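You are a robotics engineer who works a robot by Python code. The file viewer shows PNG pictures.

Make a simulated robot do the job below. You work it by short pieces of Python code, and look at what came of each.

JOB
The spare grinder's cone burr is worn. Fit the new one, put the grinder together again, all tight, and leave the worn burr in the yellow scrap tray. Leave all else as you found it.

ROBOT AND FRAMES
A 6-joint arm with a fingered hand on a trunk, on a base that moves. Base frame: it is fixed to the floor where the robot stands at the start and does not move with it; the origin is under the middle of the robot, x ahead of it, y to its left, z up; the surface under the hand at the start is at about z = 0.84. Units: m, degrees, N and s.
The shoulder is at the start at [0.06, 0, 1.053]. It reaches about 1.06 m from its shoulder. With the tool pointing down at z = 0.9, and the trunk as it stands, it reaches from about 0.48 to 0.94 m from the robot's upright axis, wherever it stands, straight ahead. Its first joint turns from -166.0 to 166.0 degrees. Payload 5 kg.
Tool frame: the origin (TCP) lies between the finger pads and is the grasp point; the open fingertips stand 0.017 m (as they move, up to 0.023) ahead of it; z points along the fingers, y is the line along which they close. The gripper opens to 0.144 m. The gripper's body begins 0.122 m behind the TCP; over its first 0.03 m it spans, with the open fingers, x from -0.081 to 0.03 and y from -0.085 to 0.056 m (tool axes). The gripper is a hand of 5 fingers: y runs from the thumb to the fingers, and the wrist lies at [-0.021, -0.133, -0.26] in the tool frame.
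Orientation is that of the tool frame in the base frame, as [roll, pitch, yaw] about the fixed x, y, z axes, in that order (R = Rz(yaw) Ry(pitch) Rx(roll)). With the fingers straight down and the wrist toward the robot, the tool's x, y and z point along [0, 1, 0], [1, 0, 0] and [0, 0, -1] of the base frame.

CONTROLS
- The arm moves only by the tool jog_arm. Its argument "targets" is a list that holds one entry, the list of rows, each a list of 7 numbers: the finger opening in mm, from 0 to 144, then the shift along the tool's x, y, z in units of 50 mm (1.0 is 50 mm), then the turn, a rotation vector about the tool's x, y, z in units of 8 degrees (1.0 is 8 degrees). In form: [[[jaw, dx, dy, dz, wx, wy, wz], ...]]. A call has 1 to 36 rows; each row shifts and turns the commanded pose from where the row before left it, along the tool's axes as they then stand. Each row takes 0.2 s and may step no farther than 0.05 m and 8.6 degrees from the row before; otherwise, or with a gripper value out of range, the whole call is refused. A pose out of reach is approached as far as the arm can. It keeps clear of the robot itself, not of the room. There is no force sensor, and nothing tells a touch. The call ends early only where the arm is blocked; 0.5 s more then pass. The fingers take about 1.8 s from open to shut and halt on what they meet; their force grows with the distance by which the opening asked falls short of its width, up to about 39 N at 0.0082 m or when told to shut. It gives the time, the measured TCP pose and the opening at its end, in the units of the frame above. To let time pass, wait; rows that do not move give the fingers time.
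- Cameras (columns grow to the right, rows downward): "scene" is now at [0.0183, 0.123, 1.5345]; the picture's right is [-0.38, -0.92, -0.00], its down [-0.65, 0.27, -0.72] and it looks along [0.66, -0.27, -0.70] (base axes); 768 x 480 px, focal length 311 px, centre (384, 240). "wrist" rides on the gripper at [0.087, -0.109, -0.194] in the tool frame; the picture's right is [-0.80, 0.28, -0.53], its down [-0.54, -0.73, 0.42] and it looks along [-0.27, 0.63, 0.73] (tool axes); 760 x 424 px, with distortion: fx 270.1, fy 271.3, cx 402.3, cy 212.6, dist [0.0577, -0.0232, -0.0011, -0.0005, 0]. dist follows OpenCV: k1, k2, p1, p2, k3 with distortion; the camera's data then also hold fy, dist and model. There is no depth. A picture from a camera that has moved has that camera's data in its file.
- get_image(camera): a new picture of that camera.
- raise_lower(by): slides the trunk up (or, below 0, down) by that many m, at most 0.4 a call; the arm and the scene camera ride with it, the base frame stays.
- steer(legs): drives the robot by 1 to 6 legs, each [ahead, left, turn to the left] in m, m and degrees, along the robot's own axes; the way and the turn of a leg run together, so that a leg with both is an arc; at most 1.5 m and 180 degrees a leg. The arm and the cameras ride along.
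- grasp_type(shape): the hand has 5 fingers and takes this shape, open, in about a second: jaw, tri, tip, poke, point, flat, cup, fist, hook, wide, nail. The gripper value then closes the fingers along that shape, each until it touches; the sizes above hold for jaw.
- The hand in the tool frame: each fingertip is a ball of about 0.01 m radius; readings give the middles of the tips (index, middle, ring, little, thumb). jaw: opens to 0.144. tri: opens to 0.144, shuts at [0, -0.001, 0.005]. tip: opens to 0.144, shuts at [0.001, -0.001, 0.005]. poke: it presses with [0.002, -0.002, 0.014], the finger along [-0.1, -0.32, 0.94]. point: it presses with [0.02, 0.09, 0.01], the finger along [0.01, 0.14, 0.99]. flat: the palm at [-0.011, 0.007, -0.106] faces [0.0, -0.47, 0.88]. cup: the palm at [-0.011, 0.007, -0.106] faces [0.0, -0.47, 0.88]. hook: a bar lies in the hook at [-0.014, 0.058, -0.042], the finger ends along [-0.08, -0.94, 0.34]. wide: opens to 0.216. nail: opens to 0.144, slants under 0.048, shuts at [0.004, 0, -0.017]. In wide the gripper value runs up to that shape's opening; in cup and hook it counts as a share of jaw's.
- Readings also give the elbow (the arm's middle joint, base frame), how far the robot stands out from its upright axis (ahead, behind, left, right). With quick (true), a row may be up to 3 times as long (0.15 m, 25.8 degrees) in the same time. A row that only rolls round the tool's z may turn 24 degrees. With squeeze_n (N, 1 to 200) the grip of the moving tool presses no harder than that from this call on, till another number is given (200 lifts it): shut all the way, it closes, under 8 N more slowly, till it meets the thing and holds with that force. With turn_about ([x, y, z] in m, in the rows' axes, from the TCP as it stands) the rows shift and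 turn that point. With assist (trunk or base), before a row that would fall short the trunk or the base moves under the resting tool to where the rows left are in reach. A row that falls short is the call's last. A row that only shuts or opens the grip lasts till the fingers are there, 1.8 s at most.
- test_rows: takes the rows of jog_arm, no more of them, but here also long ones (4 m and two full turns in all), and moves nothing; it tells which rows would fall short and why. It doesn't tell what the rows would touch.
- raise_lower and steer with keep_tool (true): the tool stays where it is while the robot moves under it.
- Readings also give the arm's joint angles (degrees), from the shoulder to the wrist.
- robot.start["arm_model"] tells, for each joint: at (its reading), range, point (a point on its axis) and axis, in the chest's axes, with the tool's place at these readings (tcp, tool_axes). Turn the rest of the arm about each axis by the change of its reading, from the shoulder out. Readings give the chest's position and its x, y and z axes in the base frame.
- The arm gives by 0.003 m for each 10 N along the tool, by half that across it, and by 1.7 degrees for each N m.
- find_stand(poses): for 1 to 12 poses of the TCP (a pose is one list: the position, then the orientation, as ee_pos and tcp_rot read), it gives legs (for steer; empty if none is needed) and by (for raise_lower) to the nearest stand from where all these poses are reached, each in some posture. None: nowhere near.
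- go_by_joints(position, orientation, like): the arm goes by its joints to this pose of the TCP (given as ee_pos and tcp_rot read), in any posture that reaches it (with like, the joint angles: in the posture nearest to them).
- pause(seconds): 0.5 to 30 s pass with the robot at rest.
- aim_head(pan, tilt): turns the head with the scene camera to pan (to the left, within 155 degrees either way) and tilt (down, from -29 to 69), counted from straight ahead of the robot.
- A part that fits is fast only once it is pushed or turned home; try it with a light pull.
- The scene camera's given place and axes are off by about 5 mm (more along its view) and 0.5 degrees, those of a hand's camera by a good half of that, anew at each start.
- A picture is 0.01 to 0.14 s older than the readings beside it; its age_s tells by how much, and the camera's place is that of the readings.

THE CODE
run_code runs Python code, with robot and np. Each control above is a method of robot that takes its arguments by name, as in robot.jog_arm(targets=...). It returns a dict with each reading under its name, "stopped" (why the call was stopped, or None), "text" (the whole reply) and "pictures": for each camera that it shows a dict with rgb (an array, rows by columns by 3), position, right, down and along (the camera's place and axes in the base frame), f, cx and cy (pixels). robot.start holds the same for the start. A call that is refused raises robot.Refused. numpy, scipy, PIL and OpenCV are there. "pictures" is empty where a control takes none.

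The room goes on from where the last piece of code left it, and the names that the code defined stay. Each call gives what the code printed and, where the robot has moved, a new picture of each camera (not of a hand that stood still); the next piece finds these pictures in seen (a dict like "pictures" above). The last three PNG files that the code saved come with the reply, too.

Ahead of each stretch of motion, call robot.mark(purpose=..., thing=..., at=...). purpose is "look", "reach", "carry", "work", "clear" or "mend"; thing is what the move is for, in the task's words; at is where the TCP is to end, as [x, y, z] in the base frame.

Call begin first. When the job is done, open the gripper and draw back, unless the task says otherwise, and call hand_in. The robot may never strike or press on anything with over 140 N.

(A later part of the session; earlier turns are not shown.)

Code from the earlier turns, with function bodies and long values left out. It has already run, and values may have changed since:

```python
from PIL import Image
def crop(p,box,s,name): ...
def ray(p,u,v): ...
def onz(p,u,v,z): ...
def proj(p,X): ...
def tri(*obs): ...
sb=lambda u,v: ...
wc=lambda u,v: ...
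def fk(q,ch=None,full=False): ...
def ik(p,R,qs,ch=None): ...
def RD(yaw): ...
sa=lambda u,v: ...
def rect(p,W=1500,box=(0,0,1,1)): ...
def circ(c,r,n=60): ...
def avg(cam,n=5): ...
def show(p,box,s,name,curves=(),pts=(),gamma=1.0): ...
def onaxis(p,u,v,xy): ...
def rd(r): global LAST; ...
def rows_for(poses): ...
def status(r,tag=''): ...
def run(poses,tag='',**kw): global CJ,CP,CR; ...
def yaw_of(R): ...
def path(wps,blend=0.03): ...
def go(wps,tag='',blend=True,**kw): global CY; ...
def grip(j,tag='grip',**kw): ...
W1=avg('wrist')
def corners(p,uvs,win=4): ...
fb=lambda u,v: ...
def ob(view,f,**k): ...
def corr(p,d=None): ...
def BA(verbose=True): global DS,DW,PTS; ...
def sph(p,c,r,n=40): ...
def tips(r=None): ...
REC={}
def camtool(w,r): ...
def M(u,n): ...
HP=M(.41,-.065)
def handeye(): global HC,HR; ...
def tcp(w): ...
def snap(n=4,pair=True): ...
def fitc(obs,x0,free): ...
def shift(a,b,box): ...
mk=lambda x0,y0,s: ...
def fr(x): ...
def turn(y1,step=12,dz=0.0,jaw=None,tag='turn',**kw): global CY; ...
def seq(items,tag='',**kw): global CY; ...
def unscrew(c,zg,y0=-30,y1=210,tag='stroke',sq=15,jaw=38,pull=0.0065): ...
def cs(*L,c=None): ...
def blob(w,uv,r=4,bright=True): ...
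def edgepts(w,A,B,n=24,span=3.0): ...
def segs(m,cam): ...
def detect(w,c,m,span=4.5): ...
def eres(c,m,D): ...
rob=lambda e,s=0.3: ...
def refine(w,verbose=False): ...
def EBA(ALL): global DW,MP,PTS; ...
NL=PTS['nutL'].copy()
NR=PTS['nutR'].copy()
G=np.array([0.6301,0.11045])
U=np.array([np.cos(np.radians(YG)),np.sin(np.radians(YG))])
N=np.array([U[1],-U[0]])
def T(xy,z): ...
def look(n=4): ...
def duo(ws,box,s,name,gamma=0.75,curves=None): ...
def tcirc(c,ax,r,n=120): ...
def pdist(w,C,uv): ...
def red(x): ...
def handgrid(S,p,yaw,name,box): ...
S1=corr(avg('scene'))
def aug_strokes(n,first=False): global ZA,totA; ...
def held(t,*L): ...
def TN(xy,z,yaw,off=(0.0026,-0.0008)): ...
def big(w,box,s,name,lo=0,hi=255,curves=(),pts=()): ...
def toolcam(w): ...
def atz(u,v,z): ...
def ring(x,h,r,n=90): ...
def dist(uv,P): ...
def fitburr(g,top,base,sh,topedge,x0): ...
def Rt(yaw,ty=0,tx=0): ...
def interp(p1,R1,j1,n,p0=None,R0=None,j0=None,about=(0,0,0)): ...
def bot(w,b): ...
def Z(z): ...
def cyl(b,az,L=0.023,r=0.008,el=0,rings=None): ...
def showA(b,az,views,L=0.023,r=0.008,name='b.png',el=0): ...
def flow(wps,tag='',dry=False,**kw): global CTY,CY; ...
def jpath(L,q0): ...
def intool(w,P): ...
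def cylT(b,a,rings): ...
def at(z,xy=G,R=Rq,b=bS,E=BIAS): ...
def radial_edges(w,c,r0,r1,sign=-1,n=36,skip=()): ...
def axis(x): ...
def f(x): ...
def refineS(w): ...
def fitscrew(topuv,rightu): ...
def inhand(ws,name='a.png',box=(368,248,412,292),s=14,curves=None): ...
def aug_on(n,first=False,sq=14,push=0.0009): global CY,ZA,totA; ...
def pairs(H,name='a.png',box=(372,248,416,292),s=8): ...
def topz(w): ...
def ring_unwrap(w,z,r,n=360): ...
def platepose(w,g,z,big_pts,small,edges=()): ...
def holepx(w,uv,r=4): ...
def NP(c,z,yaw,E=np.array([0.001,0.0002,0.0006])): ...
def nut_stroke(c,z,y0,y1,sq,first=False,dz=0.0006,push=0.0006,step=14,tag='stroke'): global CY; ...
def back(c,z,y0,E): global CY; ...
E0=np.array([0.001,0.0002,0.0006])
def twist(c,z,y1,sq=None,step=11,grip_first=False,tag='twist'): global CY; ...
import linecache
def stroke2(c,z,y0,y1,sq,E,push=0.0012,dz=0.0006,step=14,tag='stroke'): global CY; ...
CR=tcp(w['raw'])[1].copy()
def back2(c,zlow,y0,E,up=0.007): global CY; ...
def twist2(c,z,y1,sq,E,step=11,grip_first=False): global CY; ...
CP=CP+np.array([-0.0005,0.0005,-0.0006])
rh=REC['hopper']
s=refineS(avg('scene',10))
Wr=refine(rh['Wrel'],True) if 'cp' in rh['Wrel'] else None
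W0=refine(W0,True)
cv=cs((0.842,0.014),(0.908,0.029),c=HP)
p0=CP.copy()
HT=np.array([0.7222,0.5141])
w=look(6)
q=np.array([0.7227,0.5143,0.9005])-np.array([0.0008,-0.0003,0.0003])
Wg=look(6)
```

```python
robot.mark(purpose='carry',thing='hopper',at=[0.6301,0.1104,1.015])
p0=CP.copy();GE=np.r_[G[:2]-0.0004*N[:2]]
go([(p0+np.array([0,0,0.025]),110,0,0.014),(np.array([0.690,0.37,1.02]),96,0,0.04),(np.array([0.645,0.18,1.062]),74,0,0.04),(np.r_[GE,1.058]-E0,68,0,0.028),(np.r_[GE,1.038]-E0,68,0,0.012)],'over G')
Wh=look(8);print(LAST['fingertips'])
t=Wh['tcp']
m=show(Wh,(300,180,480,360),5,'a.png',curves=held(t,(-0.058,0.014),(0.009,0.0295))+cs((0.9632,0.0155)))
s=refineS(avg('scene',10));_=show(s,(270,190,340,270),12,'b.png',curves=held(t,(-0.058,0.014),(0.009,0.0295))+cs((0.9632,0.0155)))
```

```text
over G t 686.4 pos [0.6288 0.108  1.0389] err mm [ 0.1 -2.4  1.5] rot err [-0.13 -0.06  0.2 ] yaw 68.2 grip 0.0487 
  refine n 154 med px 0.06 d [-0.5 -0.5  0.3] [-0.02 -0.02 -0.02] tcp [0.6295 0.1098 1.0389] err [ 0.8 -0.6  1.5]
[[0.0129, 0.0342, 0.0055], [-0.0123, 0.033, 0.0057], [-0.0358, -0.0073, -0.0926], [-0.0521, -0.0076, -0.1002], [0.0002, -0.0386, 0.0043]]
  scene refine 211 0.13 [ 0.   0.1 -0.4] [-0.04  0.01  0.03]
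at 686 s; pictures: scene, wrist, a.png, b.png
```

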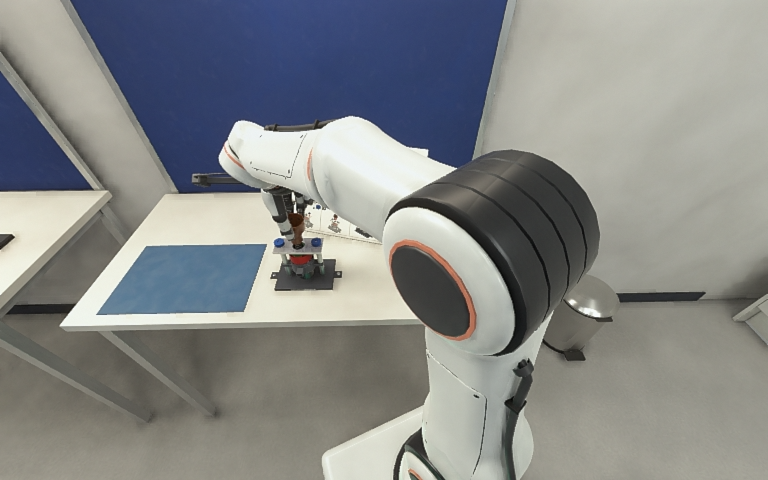

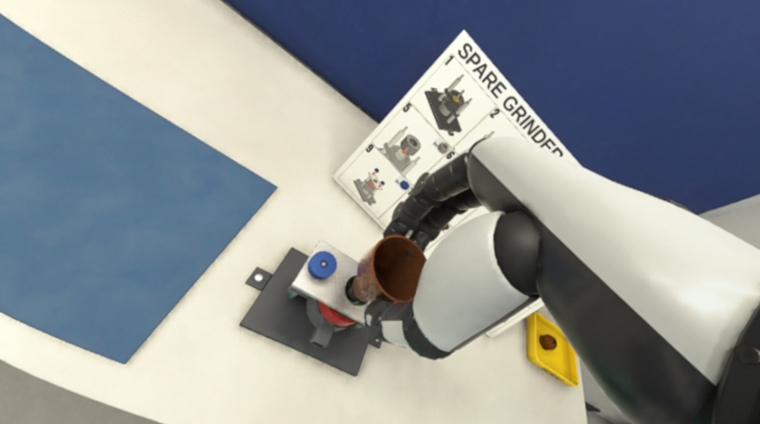

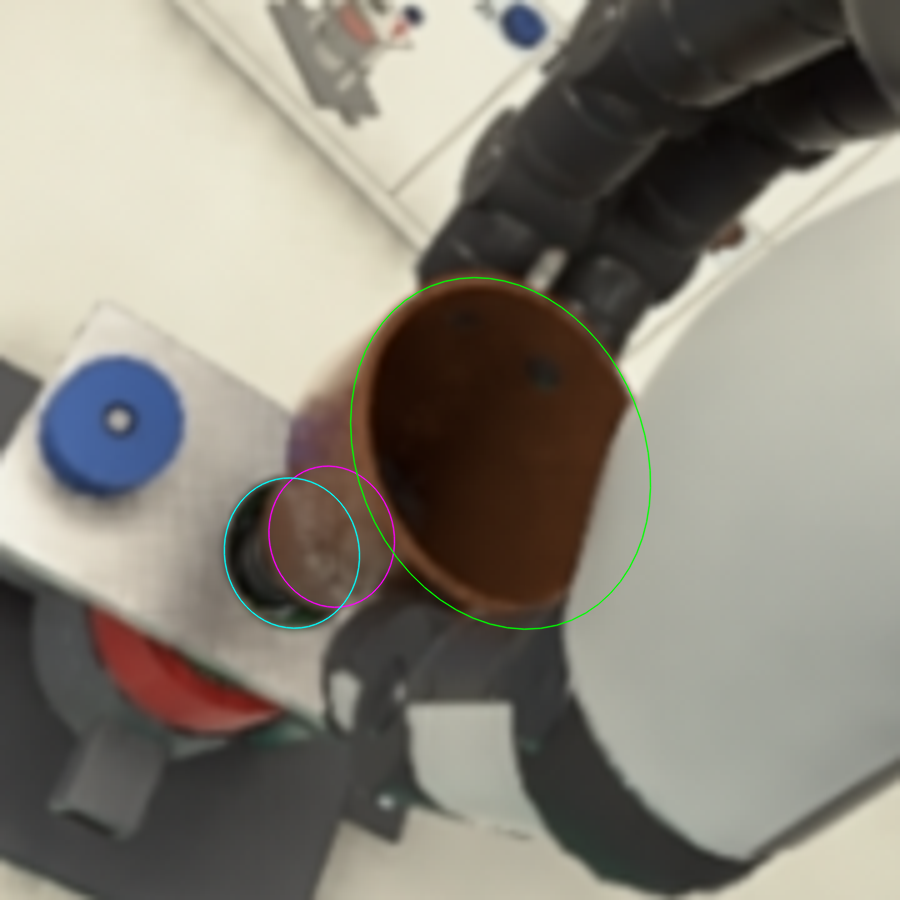

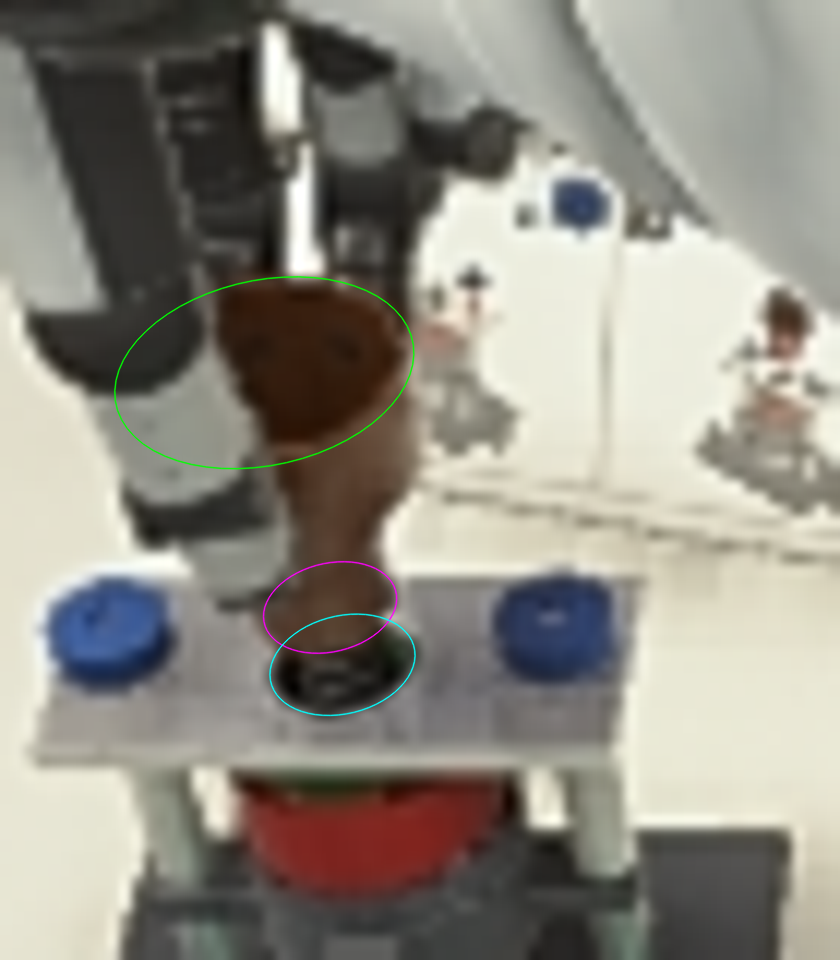

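```python
Wh=look(14);t=Wh['tcp'];s=refineS(avg('scene',16))
tt=np.r_[t[:2]+0.0013*U[:2],t[2]]
m=big(Wh,(335,265,385,315),18,'a.png',0,170,curves=held(tt,(-0.0585,0.014))+cs((0.9632,0.0155)))
_=big(s,(272,228,327,258),18,'b.png',0,230,curves=held(tt,(-0.0585,0.014),(-0.040,0.014))+cs((0.9632,0.0155))+cs((0.9788,0.0135),c=NL[:2])+cs((0.9788,0.0135),c=NR[:2]))
_=big(Wg,(335,265,385,315),18,'c.png',0,130,curves=held(np.r_[Wg['tcp'][:2],Wg['tcp'][2]],(-0.058,0.014)))
```

```text
refine n 154 med px 0.06 d [-0.5 -0.5  0.3] [-0.02 -0.02 -0.02] tcp [0.6295 0.1098 1.0389] err [ 0.8 -0.6  1.5]
  scene refine 211 0.13 [ 0.   0.1 -0.3] [-0.04  0.01  0.03]
at 686 s; pictures: a.png, b.png, c.png
```

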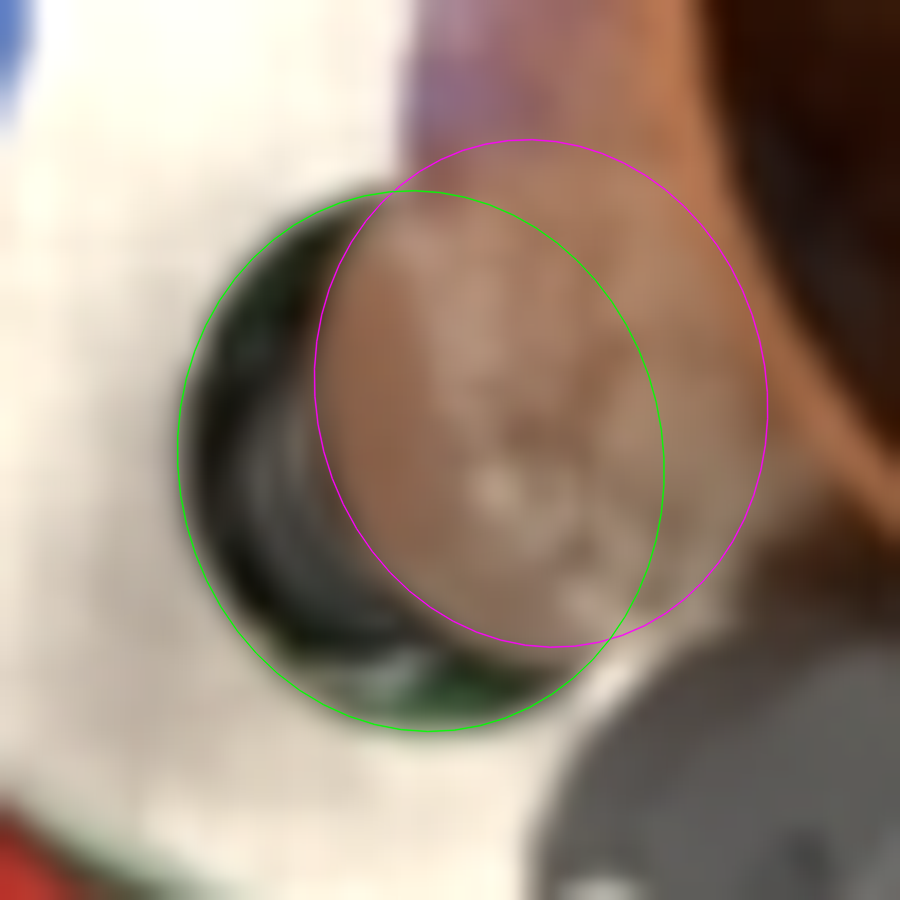

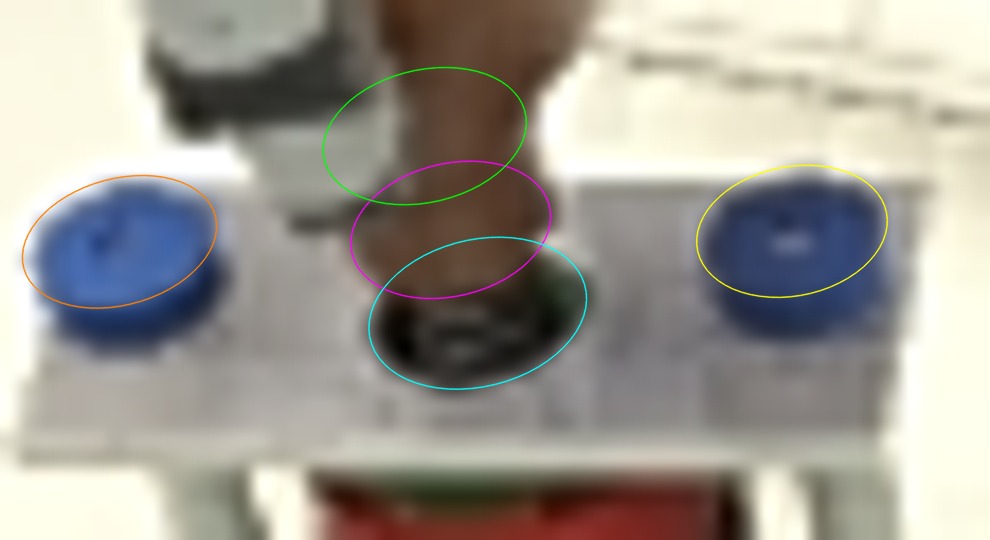

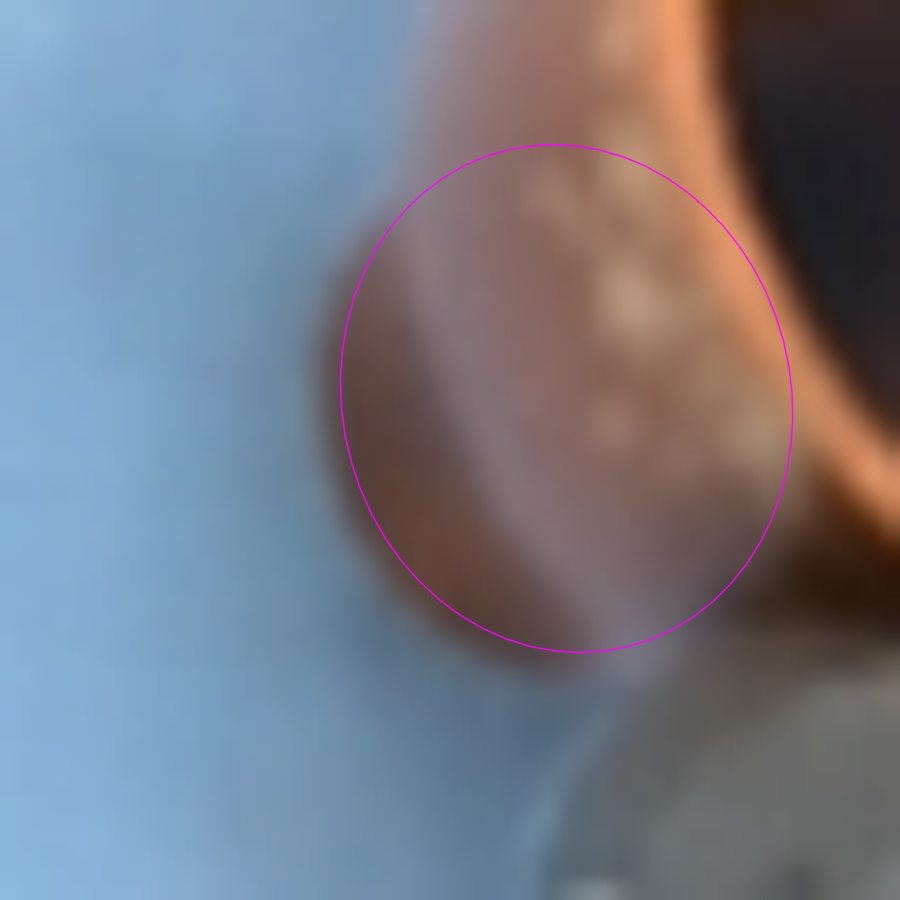

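```python
seq([('to',CP+np.array([0.0005,-0.0002,-0.008]),2),('to',CP+np.array([0.0005,-0.0002,-0.0185]),4)],'down')
Wh=look(8);t=Wh['tcp'];print(LAST['fingertips']);s=refineS(avg('scene',10))
tt=np.r_[t[:2]+0.0012*U[:2]-0.0007*N[:2],t[2]]
m=show(Wh,(300,180,480,360),5,'a.png',curves=held(tt,(-0.0585,0.014))+held(t,(0.009,0.0295))+cs((0.9632,0.0155)))
_=big(s,(272,222,327,258),18,'b.png',0,230,curves=held(tt,(-0.0585,0.014))+cs((0.9632,0.0155)))
```

```text
down t 688.0 pos [0.6293 0.1085 1.0206] err mm [ 0.1 -1.7  1.7] rot err [-0.13 -0.06  0.2 ] yaw 68.2 grip 0.0487 
  refine n 160 med px 0.07 d [-0.1 -0.  -0.5] [ 0.07 -0.07 -0.15] tcp [0.6304 0.1101 1.0203] err [ 1.2 -0.1  1.4]
[[0.0129, 0.0342, 0.0055], [-0.0123, 0.033, 0.0057], [-0.0358, -0.0073, -0.0926], [-0.0521, -0.0076, -0.1002], [0.0002, -0.0386, 0.0043]]
  scene refine 214 0.13 [ 0.   0.1 -0.2] [-0.03  0.01  0.03]
at 688 s; pictures: scene, wrist, a.png, b.png
```

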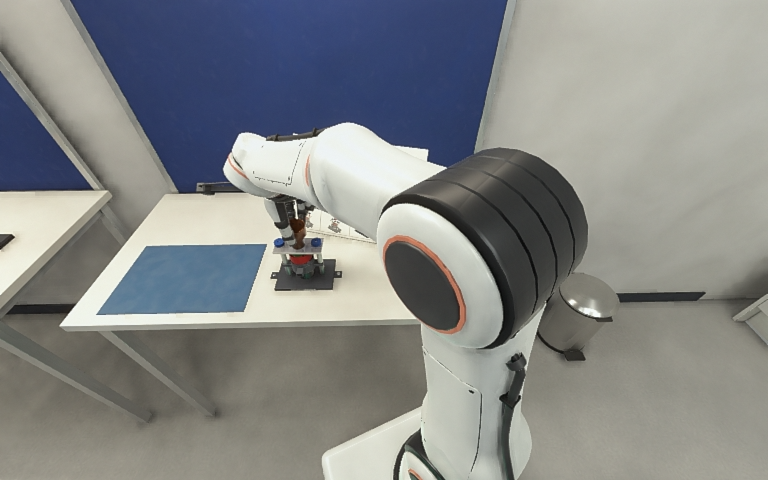

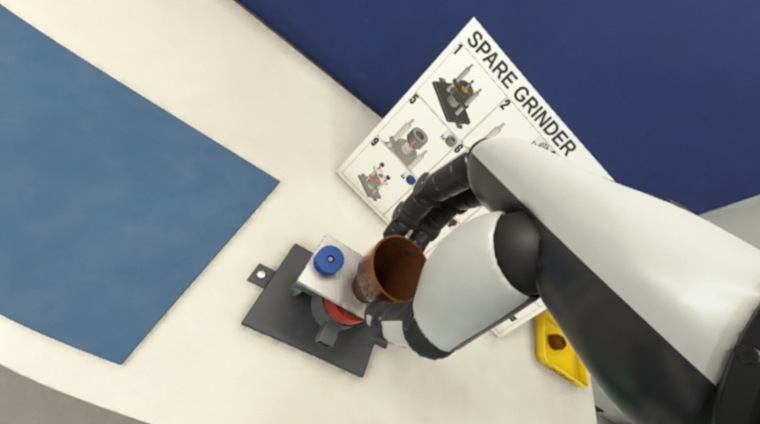

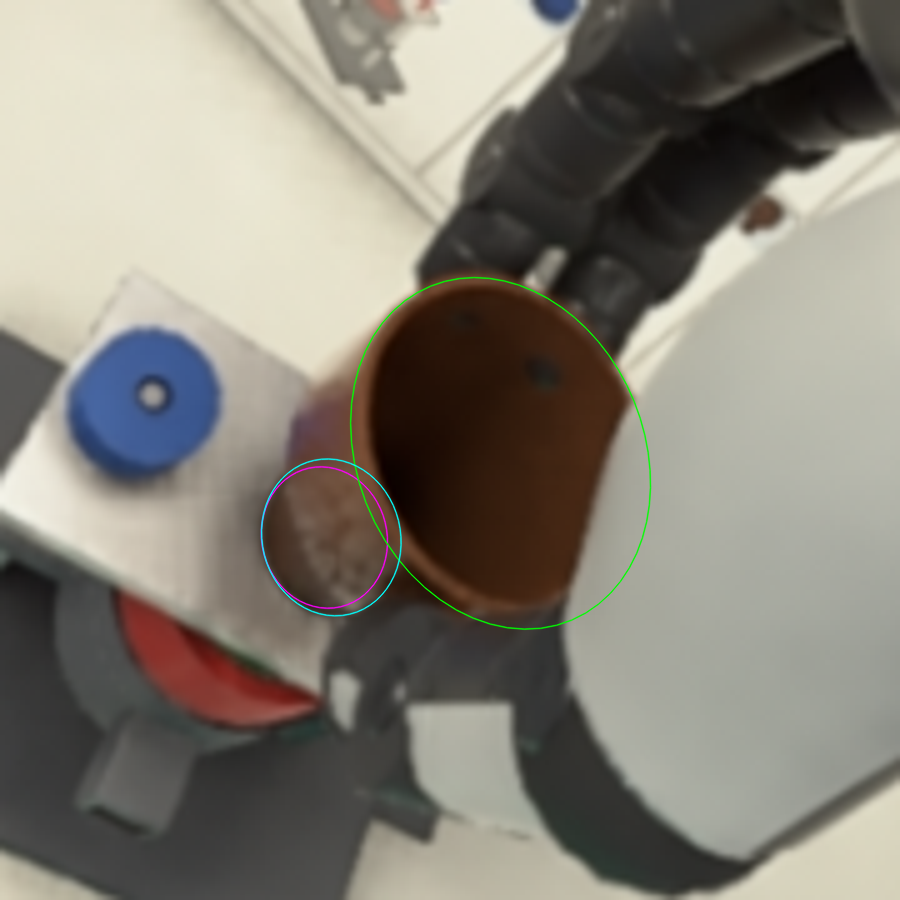

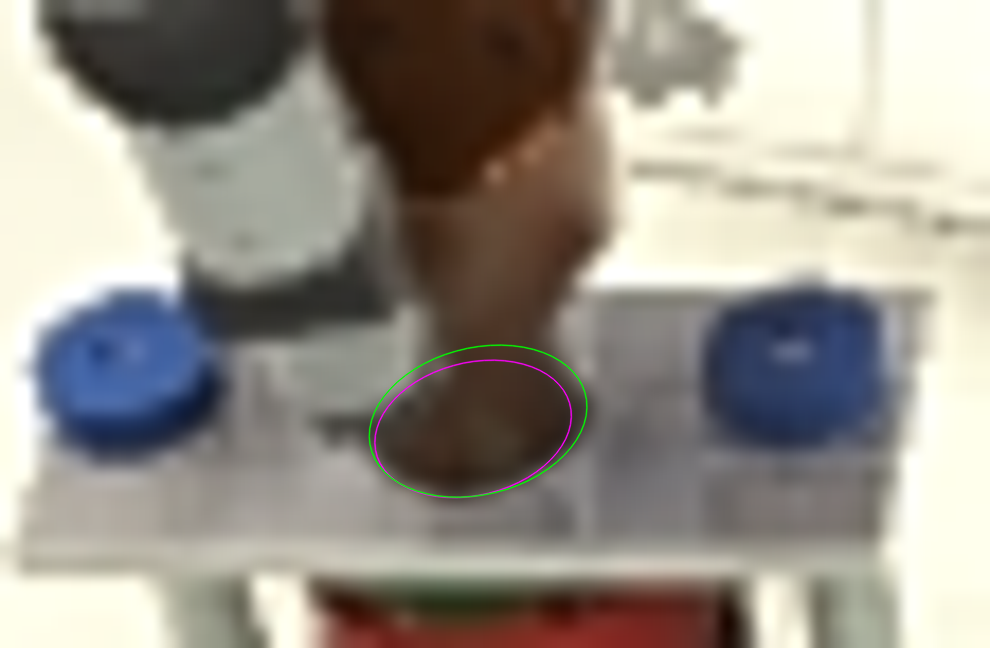

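```python
seq([('to',CP+np.array([0.0,0.0,-0.0065]),3)],'seat')
Wh=look(8);t=Wh['tcp'];print(LAST['fingertips']);s=refineS(avg('scene',10))
m=show(Wh,(300,180,480,360),5,'a.png',curves=held(t,(0.009,0.0295))+cs((0.9632,0.0155),(1.027,0.0295)))
m=show(W0,(300,180,480,360),5,'b.png',curves=cs((0.9632,0.0155),(1.027,0.0295)))
```

```text
seat t 688.8 pos [0.6312 0.1084 1.0143] err mm [ 2.  -1.8  1.9] rot err [-0.17 -0.15  0.2 ] yaw 68.2 grip 0.0504 
  refine n 159 med px 0.1 d [-1.2 -0.7  0.2] [-0.01 -0.01  0.02] tcp [0.6308 0.1097 1.0151] err [ 1.6 -0.5  2.7]
[[0.0118, 0.0338, 0.0051], [-0.013, 0.0335, 0.0046], [-0.0358, -0.0073, -0.0926], [-0.0521, -0.0076, -0.1002], [0.0017, -0.0383, 0.0043]]
  scene refine 216 0.13 [ 0.  -0.  -0.2] [-0.04  0.01  0.03]
at 689 s; pictures: scene, wrist, a.png, b.png
```

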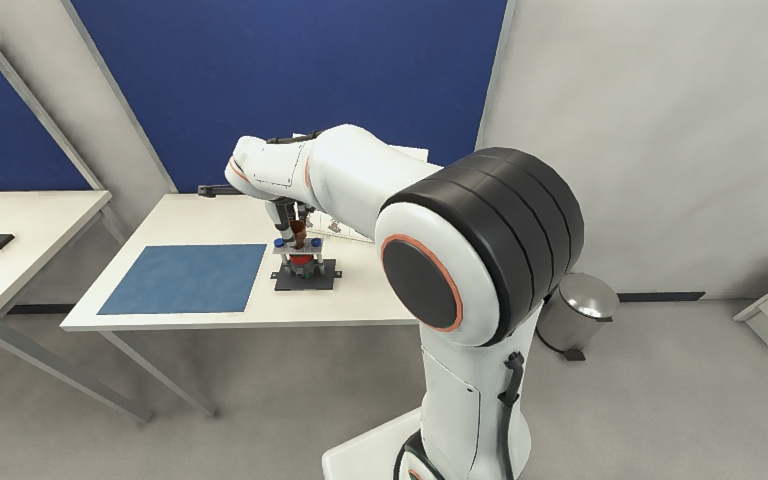

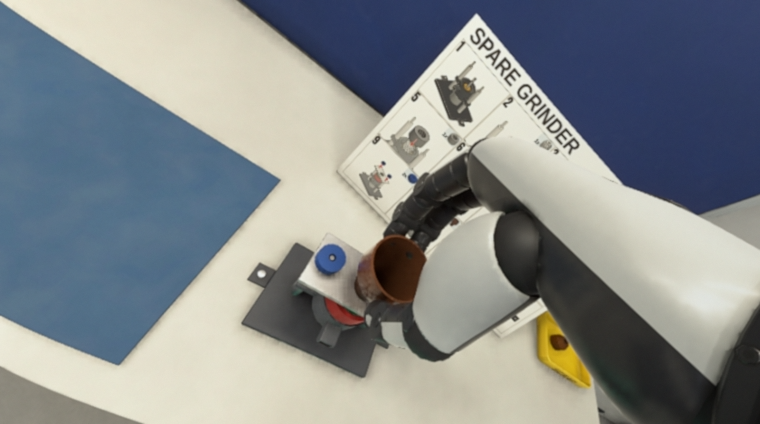

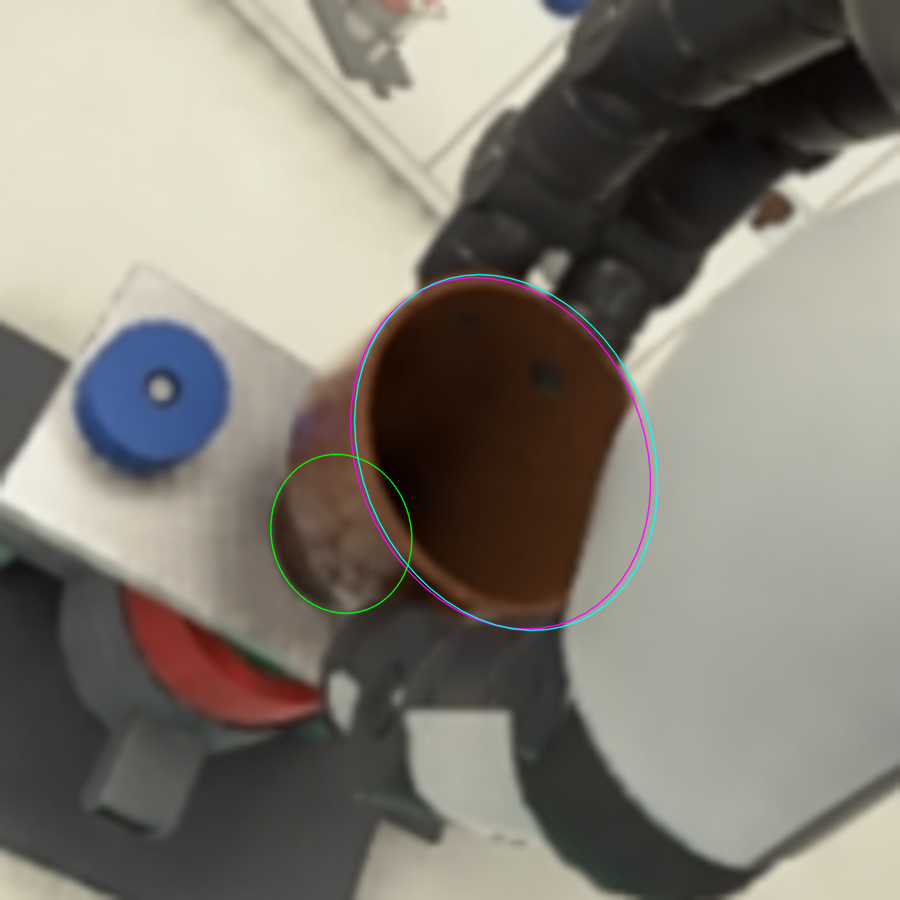

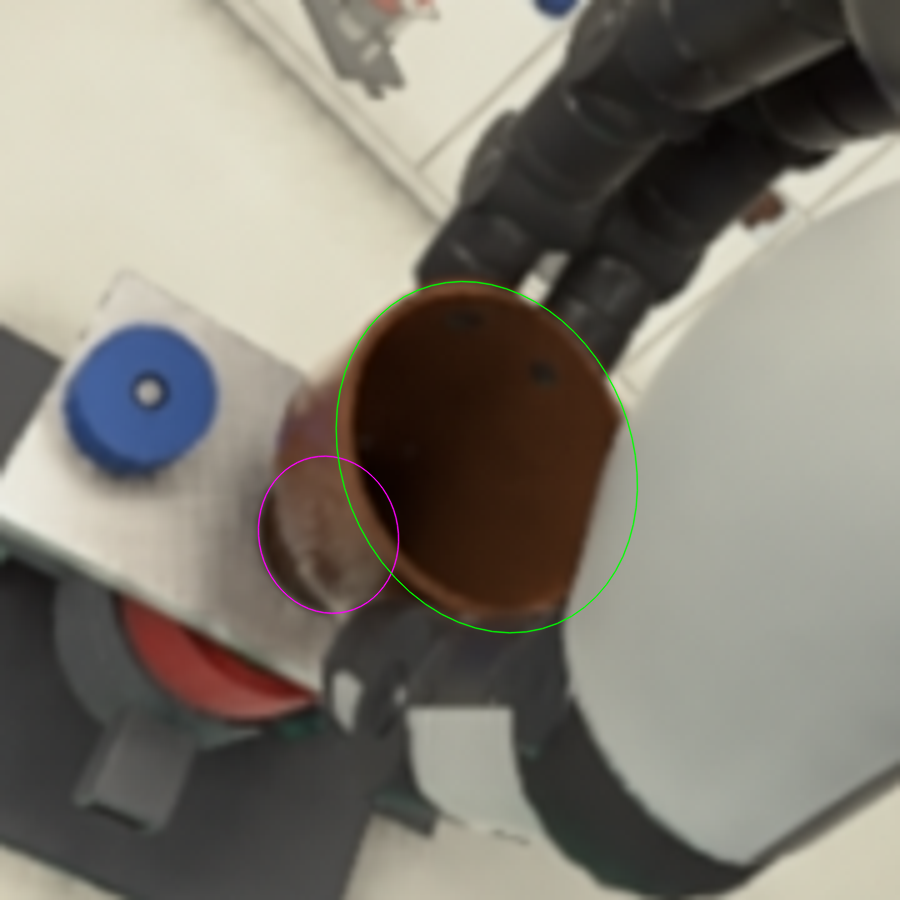

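```python
Wp=refine(rh['Wplace'],True)
print(rh['Wplace']['cp'],rh['Wplace']['tips'])
m=show(W0,(340,210,460,330),7,'a.png',curves=held(W0['tcp'],(0.007,0.0295)))
m=show(Wp,(340,210,460,330),7,'b.png',curves=held(Wp['tcp'],(0.007,0.0295),(-0.060,0.014)))
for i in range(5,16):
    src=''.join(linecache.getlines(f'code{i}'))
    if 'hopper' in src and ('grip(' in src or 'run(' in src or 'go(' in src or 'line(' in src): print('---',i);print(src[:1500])
```

```text
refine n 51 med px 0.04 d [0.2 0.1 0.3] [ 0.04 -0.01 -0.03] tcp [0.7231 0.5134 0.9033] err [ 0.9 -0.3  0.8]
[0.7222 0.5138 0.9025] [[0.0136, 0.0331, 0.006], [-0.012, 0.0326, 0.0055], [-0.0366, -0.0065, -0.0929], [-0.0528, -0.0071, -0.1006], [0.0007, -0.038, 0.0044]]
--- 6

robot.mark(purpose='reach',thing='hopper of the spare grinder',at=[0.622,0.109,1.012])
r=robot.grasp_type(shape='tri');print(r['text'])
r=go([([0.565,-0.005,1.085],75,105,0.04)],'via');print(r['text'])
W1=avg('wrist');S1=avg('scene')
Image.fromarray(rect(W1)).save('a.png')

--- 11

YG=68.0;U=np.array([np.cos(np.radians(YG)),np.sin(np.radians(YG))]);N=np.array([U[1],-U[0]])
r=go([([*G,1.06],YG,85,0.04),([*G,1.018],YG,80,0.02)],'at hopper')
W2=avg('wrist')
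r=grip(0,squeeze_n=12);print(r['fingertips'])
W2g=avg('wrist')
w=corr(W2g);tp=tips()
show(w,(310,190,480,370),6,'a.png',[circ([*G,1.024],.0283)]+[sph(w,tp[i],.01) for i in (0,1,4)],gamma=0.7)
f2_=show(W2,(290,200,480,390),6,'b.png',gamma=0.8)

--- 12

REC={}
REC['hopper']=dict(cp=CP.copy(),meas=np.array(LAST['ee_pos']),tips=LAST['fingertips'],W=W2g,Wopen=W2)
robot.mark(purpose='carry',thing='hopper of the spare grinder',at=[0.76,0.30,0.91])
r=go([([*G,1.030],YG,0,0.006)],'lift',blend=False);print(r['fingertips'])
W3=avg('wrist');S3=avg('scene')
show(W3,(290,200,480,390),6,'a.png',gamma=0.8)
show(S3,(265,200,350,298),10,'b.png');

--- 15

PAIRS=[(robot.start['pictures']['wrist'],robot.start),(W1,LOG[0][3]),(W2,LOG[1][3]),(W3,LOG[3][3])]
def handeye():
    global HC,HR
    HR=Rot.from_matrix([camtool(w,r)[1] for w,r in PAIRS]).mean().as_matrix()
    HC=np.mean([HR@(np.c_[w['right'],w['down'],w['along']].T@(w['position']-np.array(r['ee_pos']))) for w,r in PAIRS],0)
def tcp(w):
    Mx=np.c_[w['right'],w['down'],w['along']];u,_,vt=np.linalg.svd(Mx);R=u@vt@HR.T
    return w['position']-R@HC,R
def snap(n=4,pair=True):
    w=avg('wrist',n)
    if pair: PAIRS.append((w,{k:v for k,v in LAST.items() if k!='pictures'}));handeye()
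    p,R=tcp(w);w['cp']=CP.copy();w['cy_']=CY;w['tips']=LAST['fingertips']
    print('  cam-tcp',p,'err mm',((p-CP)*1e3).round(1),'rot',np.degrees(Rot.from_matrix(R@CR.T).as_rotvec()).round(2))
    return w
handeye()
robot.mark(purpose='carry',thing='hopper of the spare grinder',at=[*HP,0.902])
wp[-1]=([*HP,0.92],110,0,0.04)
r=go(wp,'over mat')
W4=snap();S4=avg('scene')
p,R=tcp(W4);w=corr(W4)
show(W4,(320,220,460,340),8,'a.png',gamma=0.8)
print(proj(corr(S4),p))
at 689 s; pictures: a.png, b.png
```

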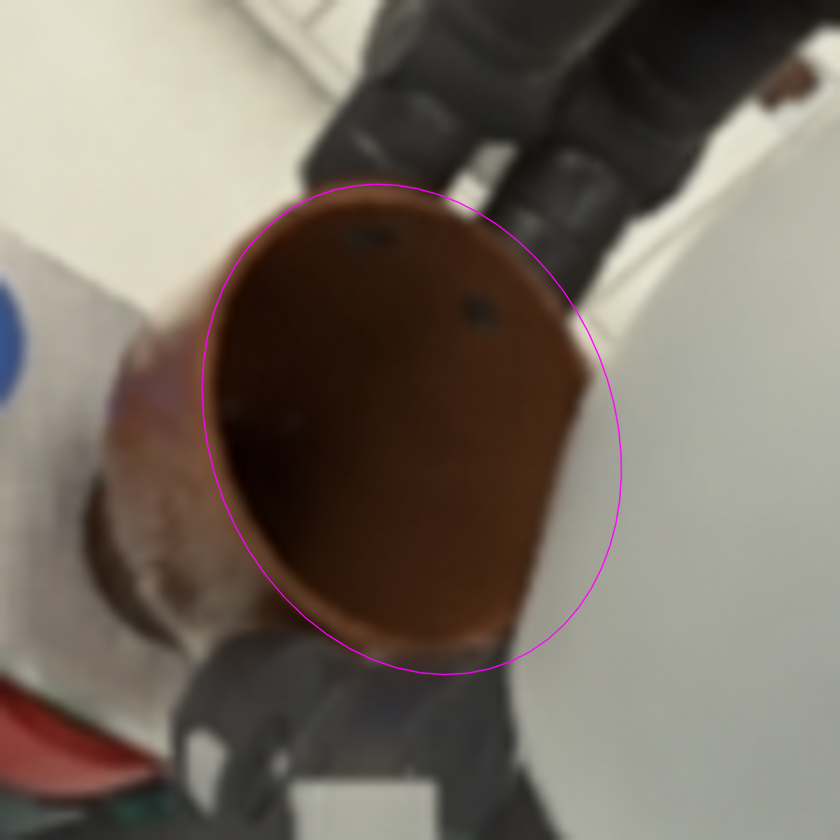

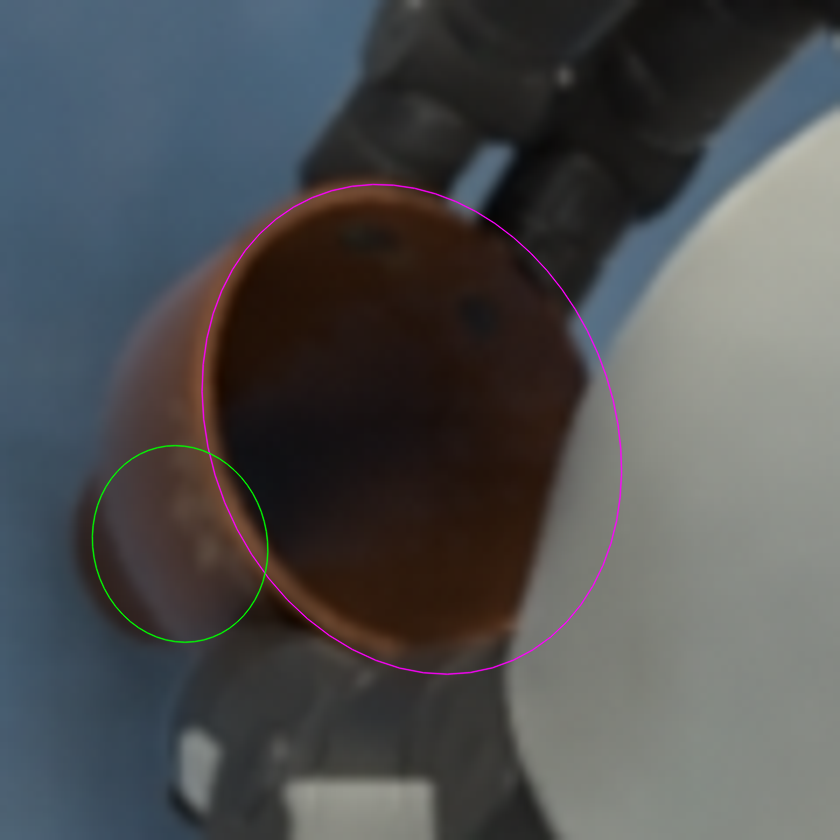

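```python
robot.mark(purpose='work',thing='hopper',at=[0.6303,0.1100,1.014])
seq([('to',CP+np.array([-0.0004,0.0002,-0.002]),1)],'press')
Wh=look(6);t=Wh['tcp'];print(LAST['fingertips'])
m=show(Wh,(300,180,480,360),5,'a.png',curves=cs((0.9632,0.0155),(1.027,0.0295)))
robot.mark(purpose='clear',thing='hopper',at=[0.6303,0.1100,1.07])
grip(78,'open')
Wo=look(6)
m=show(Wo,(300,180,480,360),5,'b.png',curves=cs((0.9632,0.0155),(1.027,0.0295)))
```

```text
press t 689.2 pos [0.6297 0.1094 1.014 ] err mm [ 0.9 -1.   3.6] rot err [-0.24 -0.33  0.1 ] yaw 68.1 grip 0.0509 
  refine n 161 med px 0.08 d [ 0.4 -0.5 -1. ] [ 0.01  0.01 -0.02] tcp [0.6306 0.1099 1.0145] err [ 1.8 -0.5  4.1]
[[0.0118, 0.0329, 0.0055], [-0.013, 0.0335, 0.0046], [-0.0358, -0.0073, -0.0926], [-0.0521, -0.0076, -0.1002], [0.0017, -0.0383, 0.0043]]
open t 690.9 pos [0.63   0.108  1.0121] err mm [ 1.2 -2.4  1.7] rot err [-0.13 -0.06  0.1 ] yaw 68.1 grip 0.0772 
  refine n 154 med px 0.07 d [ 0.2  0.5 -0.3] [0.05 0.01 0.  ] tcp [0.6305 0.1101 1.0123] err [ 1.7 -0.3  1.9]
at 691 s; pictures: scene, wrist, a.png, b.png
```

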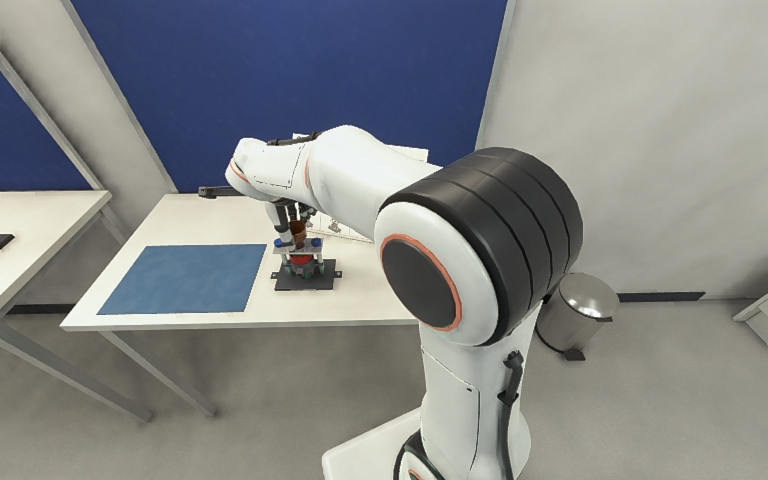

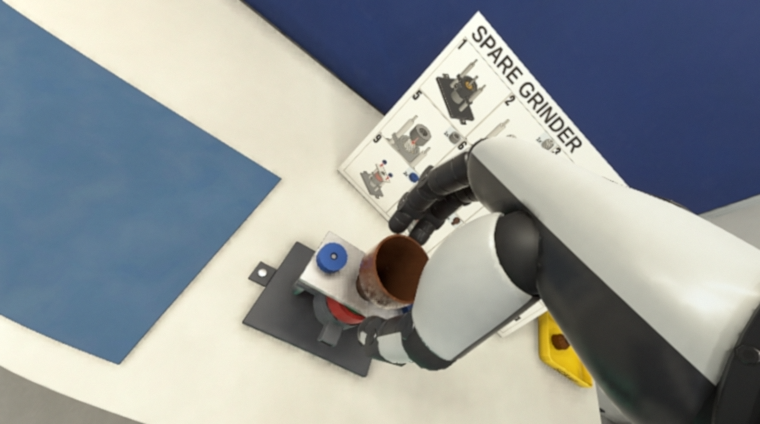

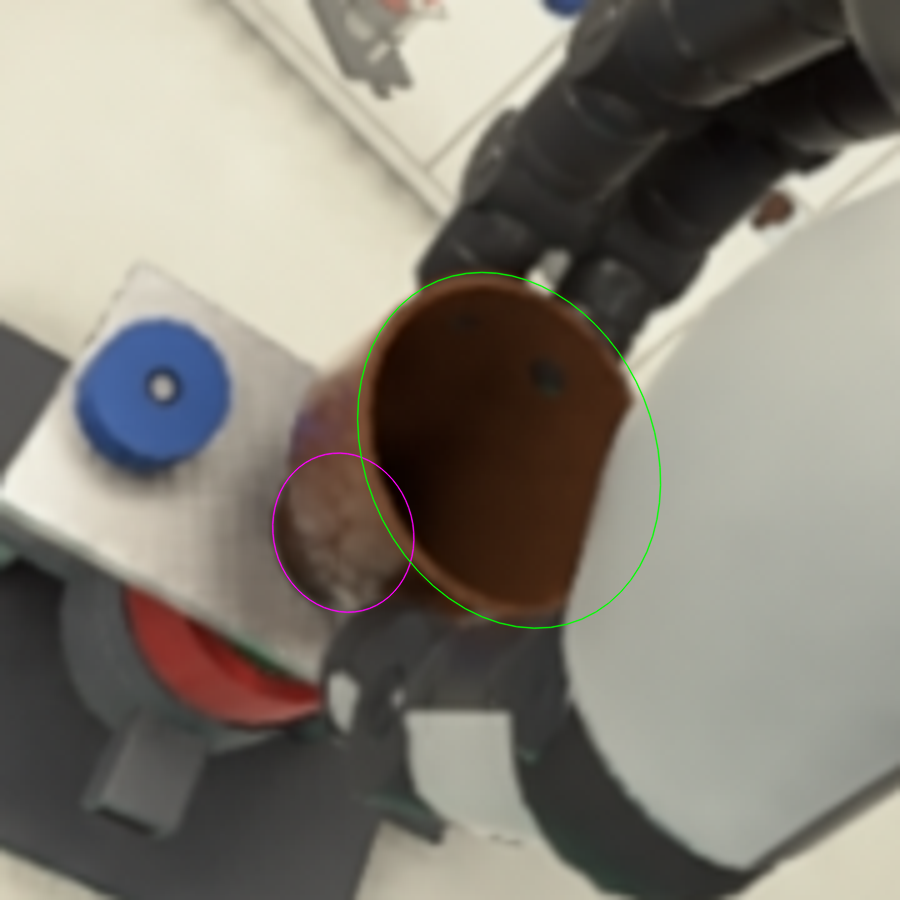

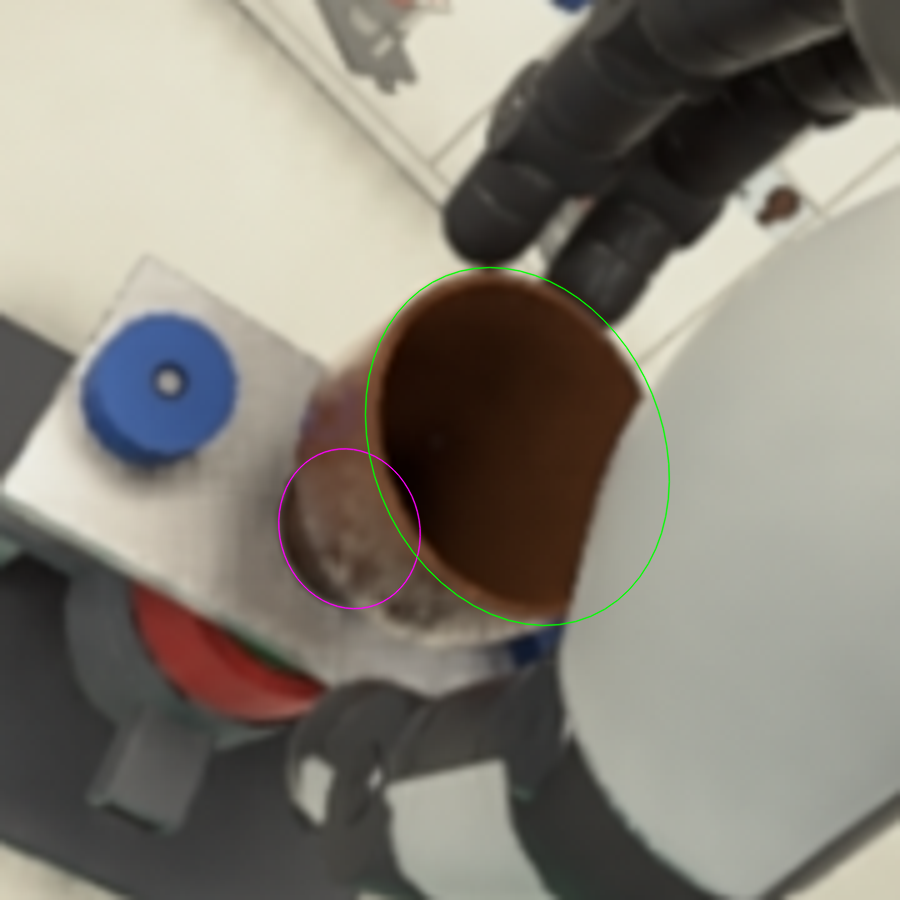

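```python
print(robot.start['ee_pos'],robot.start['tcp_rot'])
robot.mark(purpose='clear',thing='spare grinder',at=[0.565,-0.005,1.10])
p0=CP.copy()
go([(p0+np.array([0,0,0.05]),68,82,0.02),(np.array([0.565,-0.005,1.10]),75,105,0.035)],'draw back')
Wf=look(10);Sf=refineS(avg('scene',12))
W1r=dict(W1);W1r['cp']=np.array([0.565,-0.005,1.085]);W1r=refine(W1r,True)
S1r=refineS(S1)
cv=cs((1.0245,0.0285),(0.9632,0.0155))+cs((0.9788,0.0125),c=NL[:2])+cs((0.9788,0.0125),c=NR[:2])
def crop(w,half,s,name):
    c=np.ravel(proj(w,np.r_[G[:2],0.945]));b=(int(c[0]-half),int(c[1]-half),int(c[0]+half),int(c[1]+half));show(w,b,s,name,curves=cv);return Image.open(name).copy()
a=[crop(W1r,60,6,'t.png'),crop(Wf,60,6,'t.png')]
im=Image.new('RGB',(a[0].width*2,a[0].height));im.paste(a[0],(0,0));im.paste(a[1],(a[0].width,0));im.save('a.png')
a=[crop(S1r,45,8,'t.png'),crop(Sf,45,8,'t.png')]
im=Image.new('RGB',(a[0].width*2,a[0].height));im.paste(a[0],(0,0));im.paste(a[1],(a[0].width,0));im.save('b.png')
import os;os.remove('t.png')
Image.fromarray(np.r_[S1['rgb'],Sf['rgb']].astype(np.uint8)).save('c.png')
```

```text
[0.4162, -0.2986, 1.109] [-179.9, 0.0, 90.0]
draw back t 693.6 pos [ 0.5665 -0.0053  1.1015] err mm [ 1.5 -0.3  1.5] rot err [-0.1   0.03  0.2 ] yaw 75.2 grip 0.1021 
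  refine n 131 med px 0.06 d [-0.6 -0.7  0.5] [-0.01 -0.04  0.11] tcp [ 0.567  -0.0042  1.1022] err [2.  0.8 2.2]
  scene refine 207 0.12 [ 0.2  0.  -0.2] [-0.04  0.    0.03]
  refine n 126 med px 0.06 d [-0.3 -0.9 -0.5] [ 0.07 -0.11 -0.05] tcp [ 0.5654 -0.0042  1.0854] err [0.4 0.8 0.4]
  scene refine 212 0.17 [0.5 1.  3.6] [-0.04  0.02 -0.18]
at 694 s; pictures: scene, wrist, a.png, b.png, c.png
```

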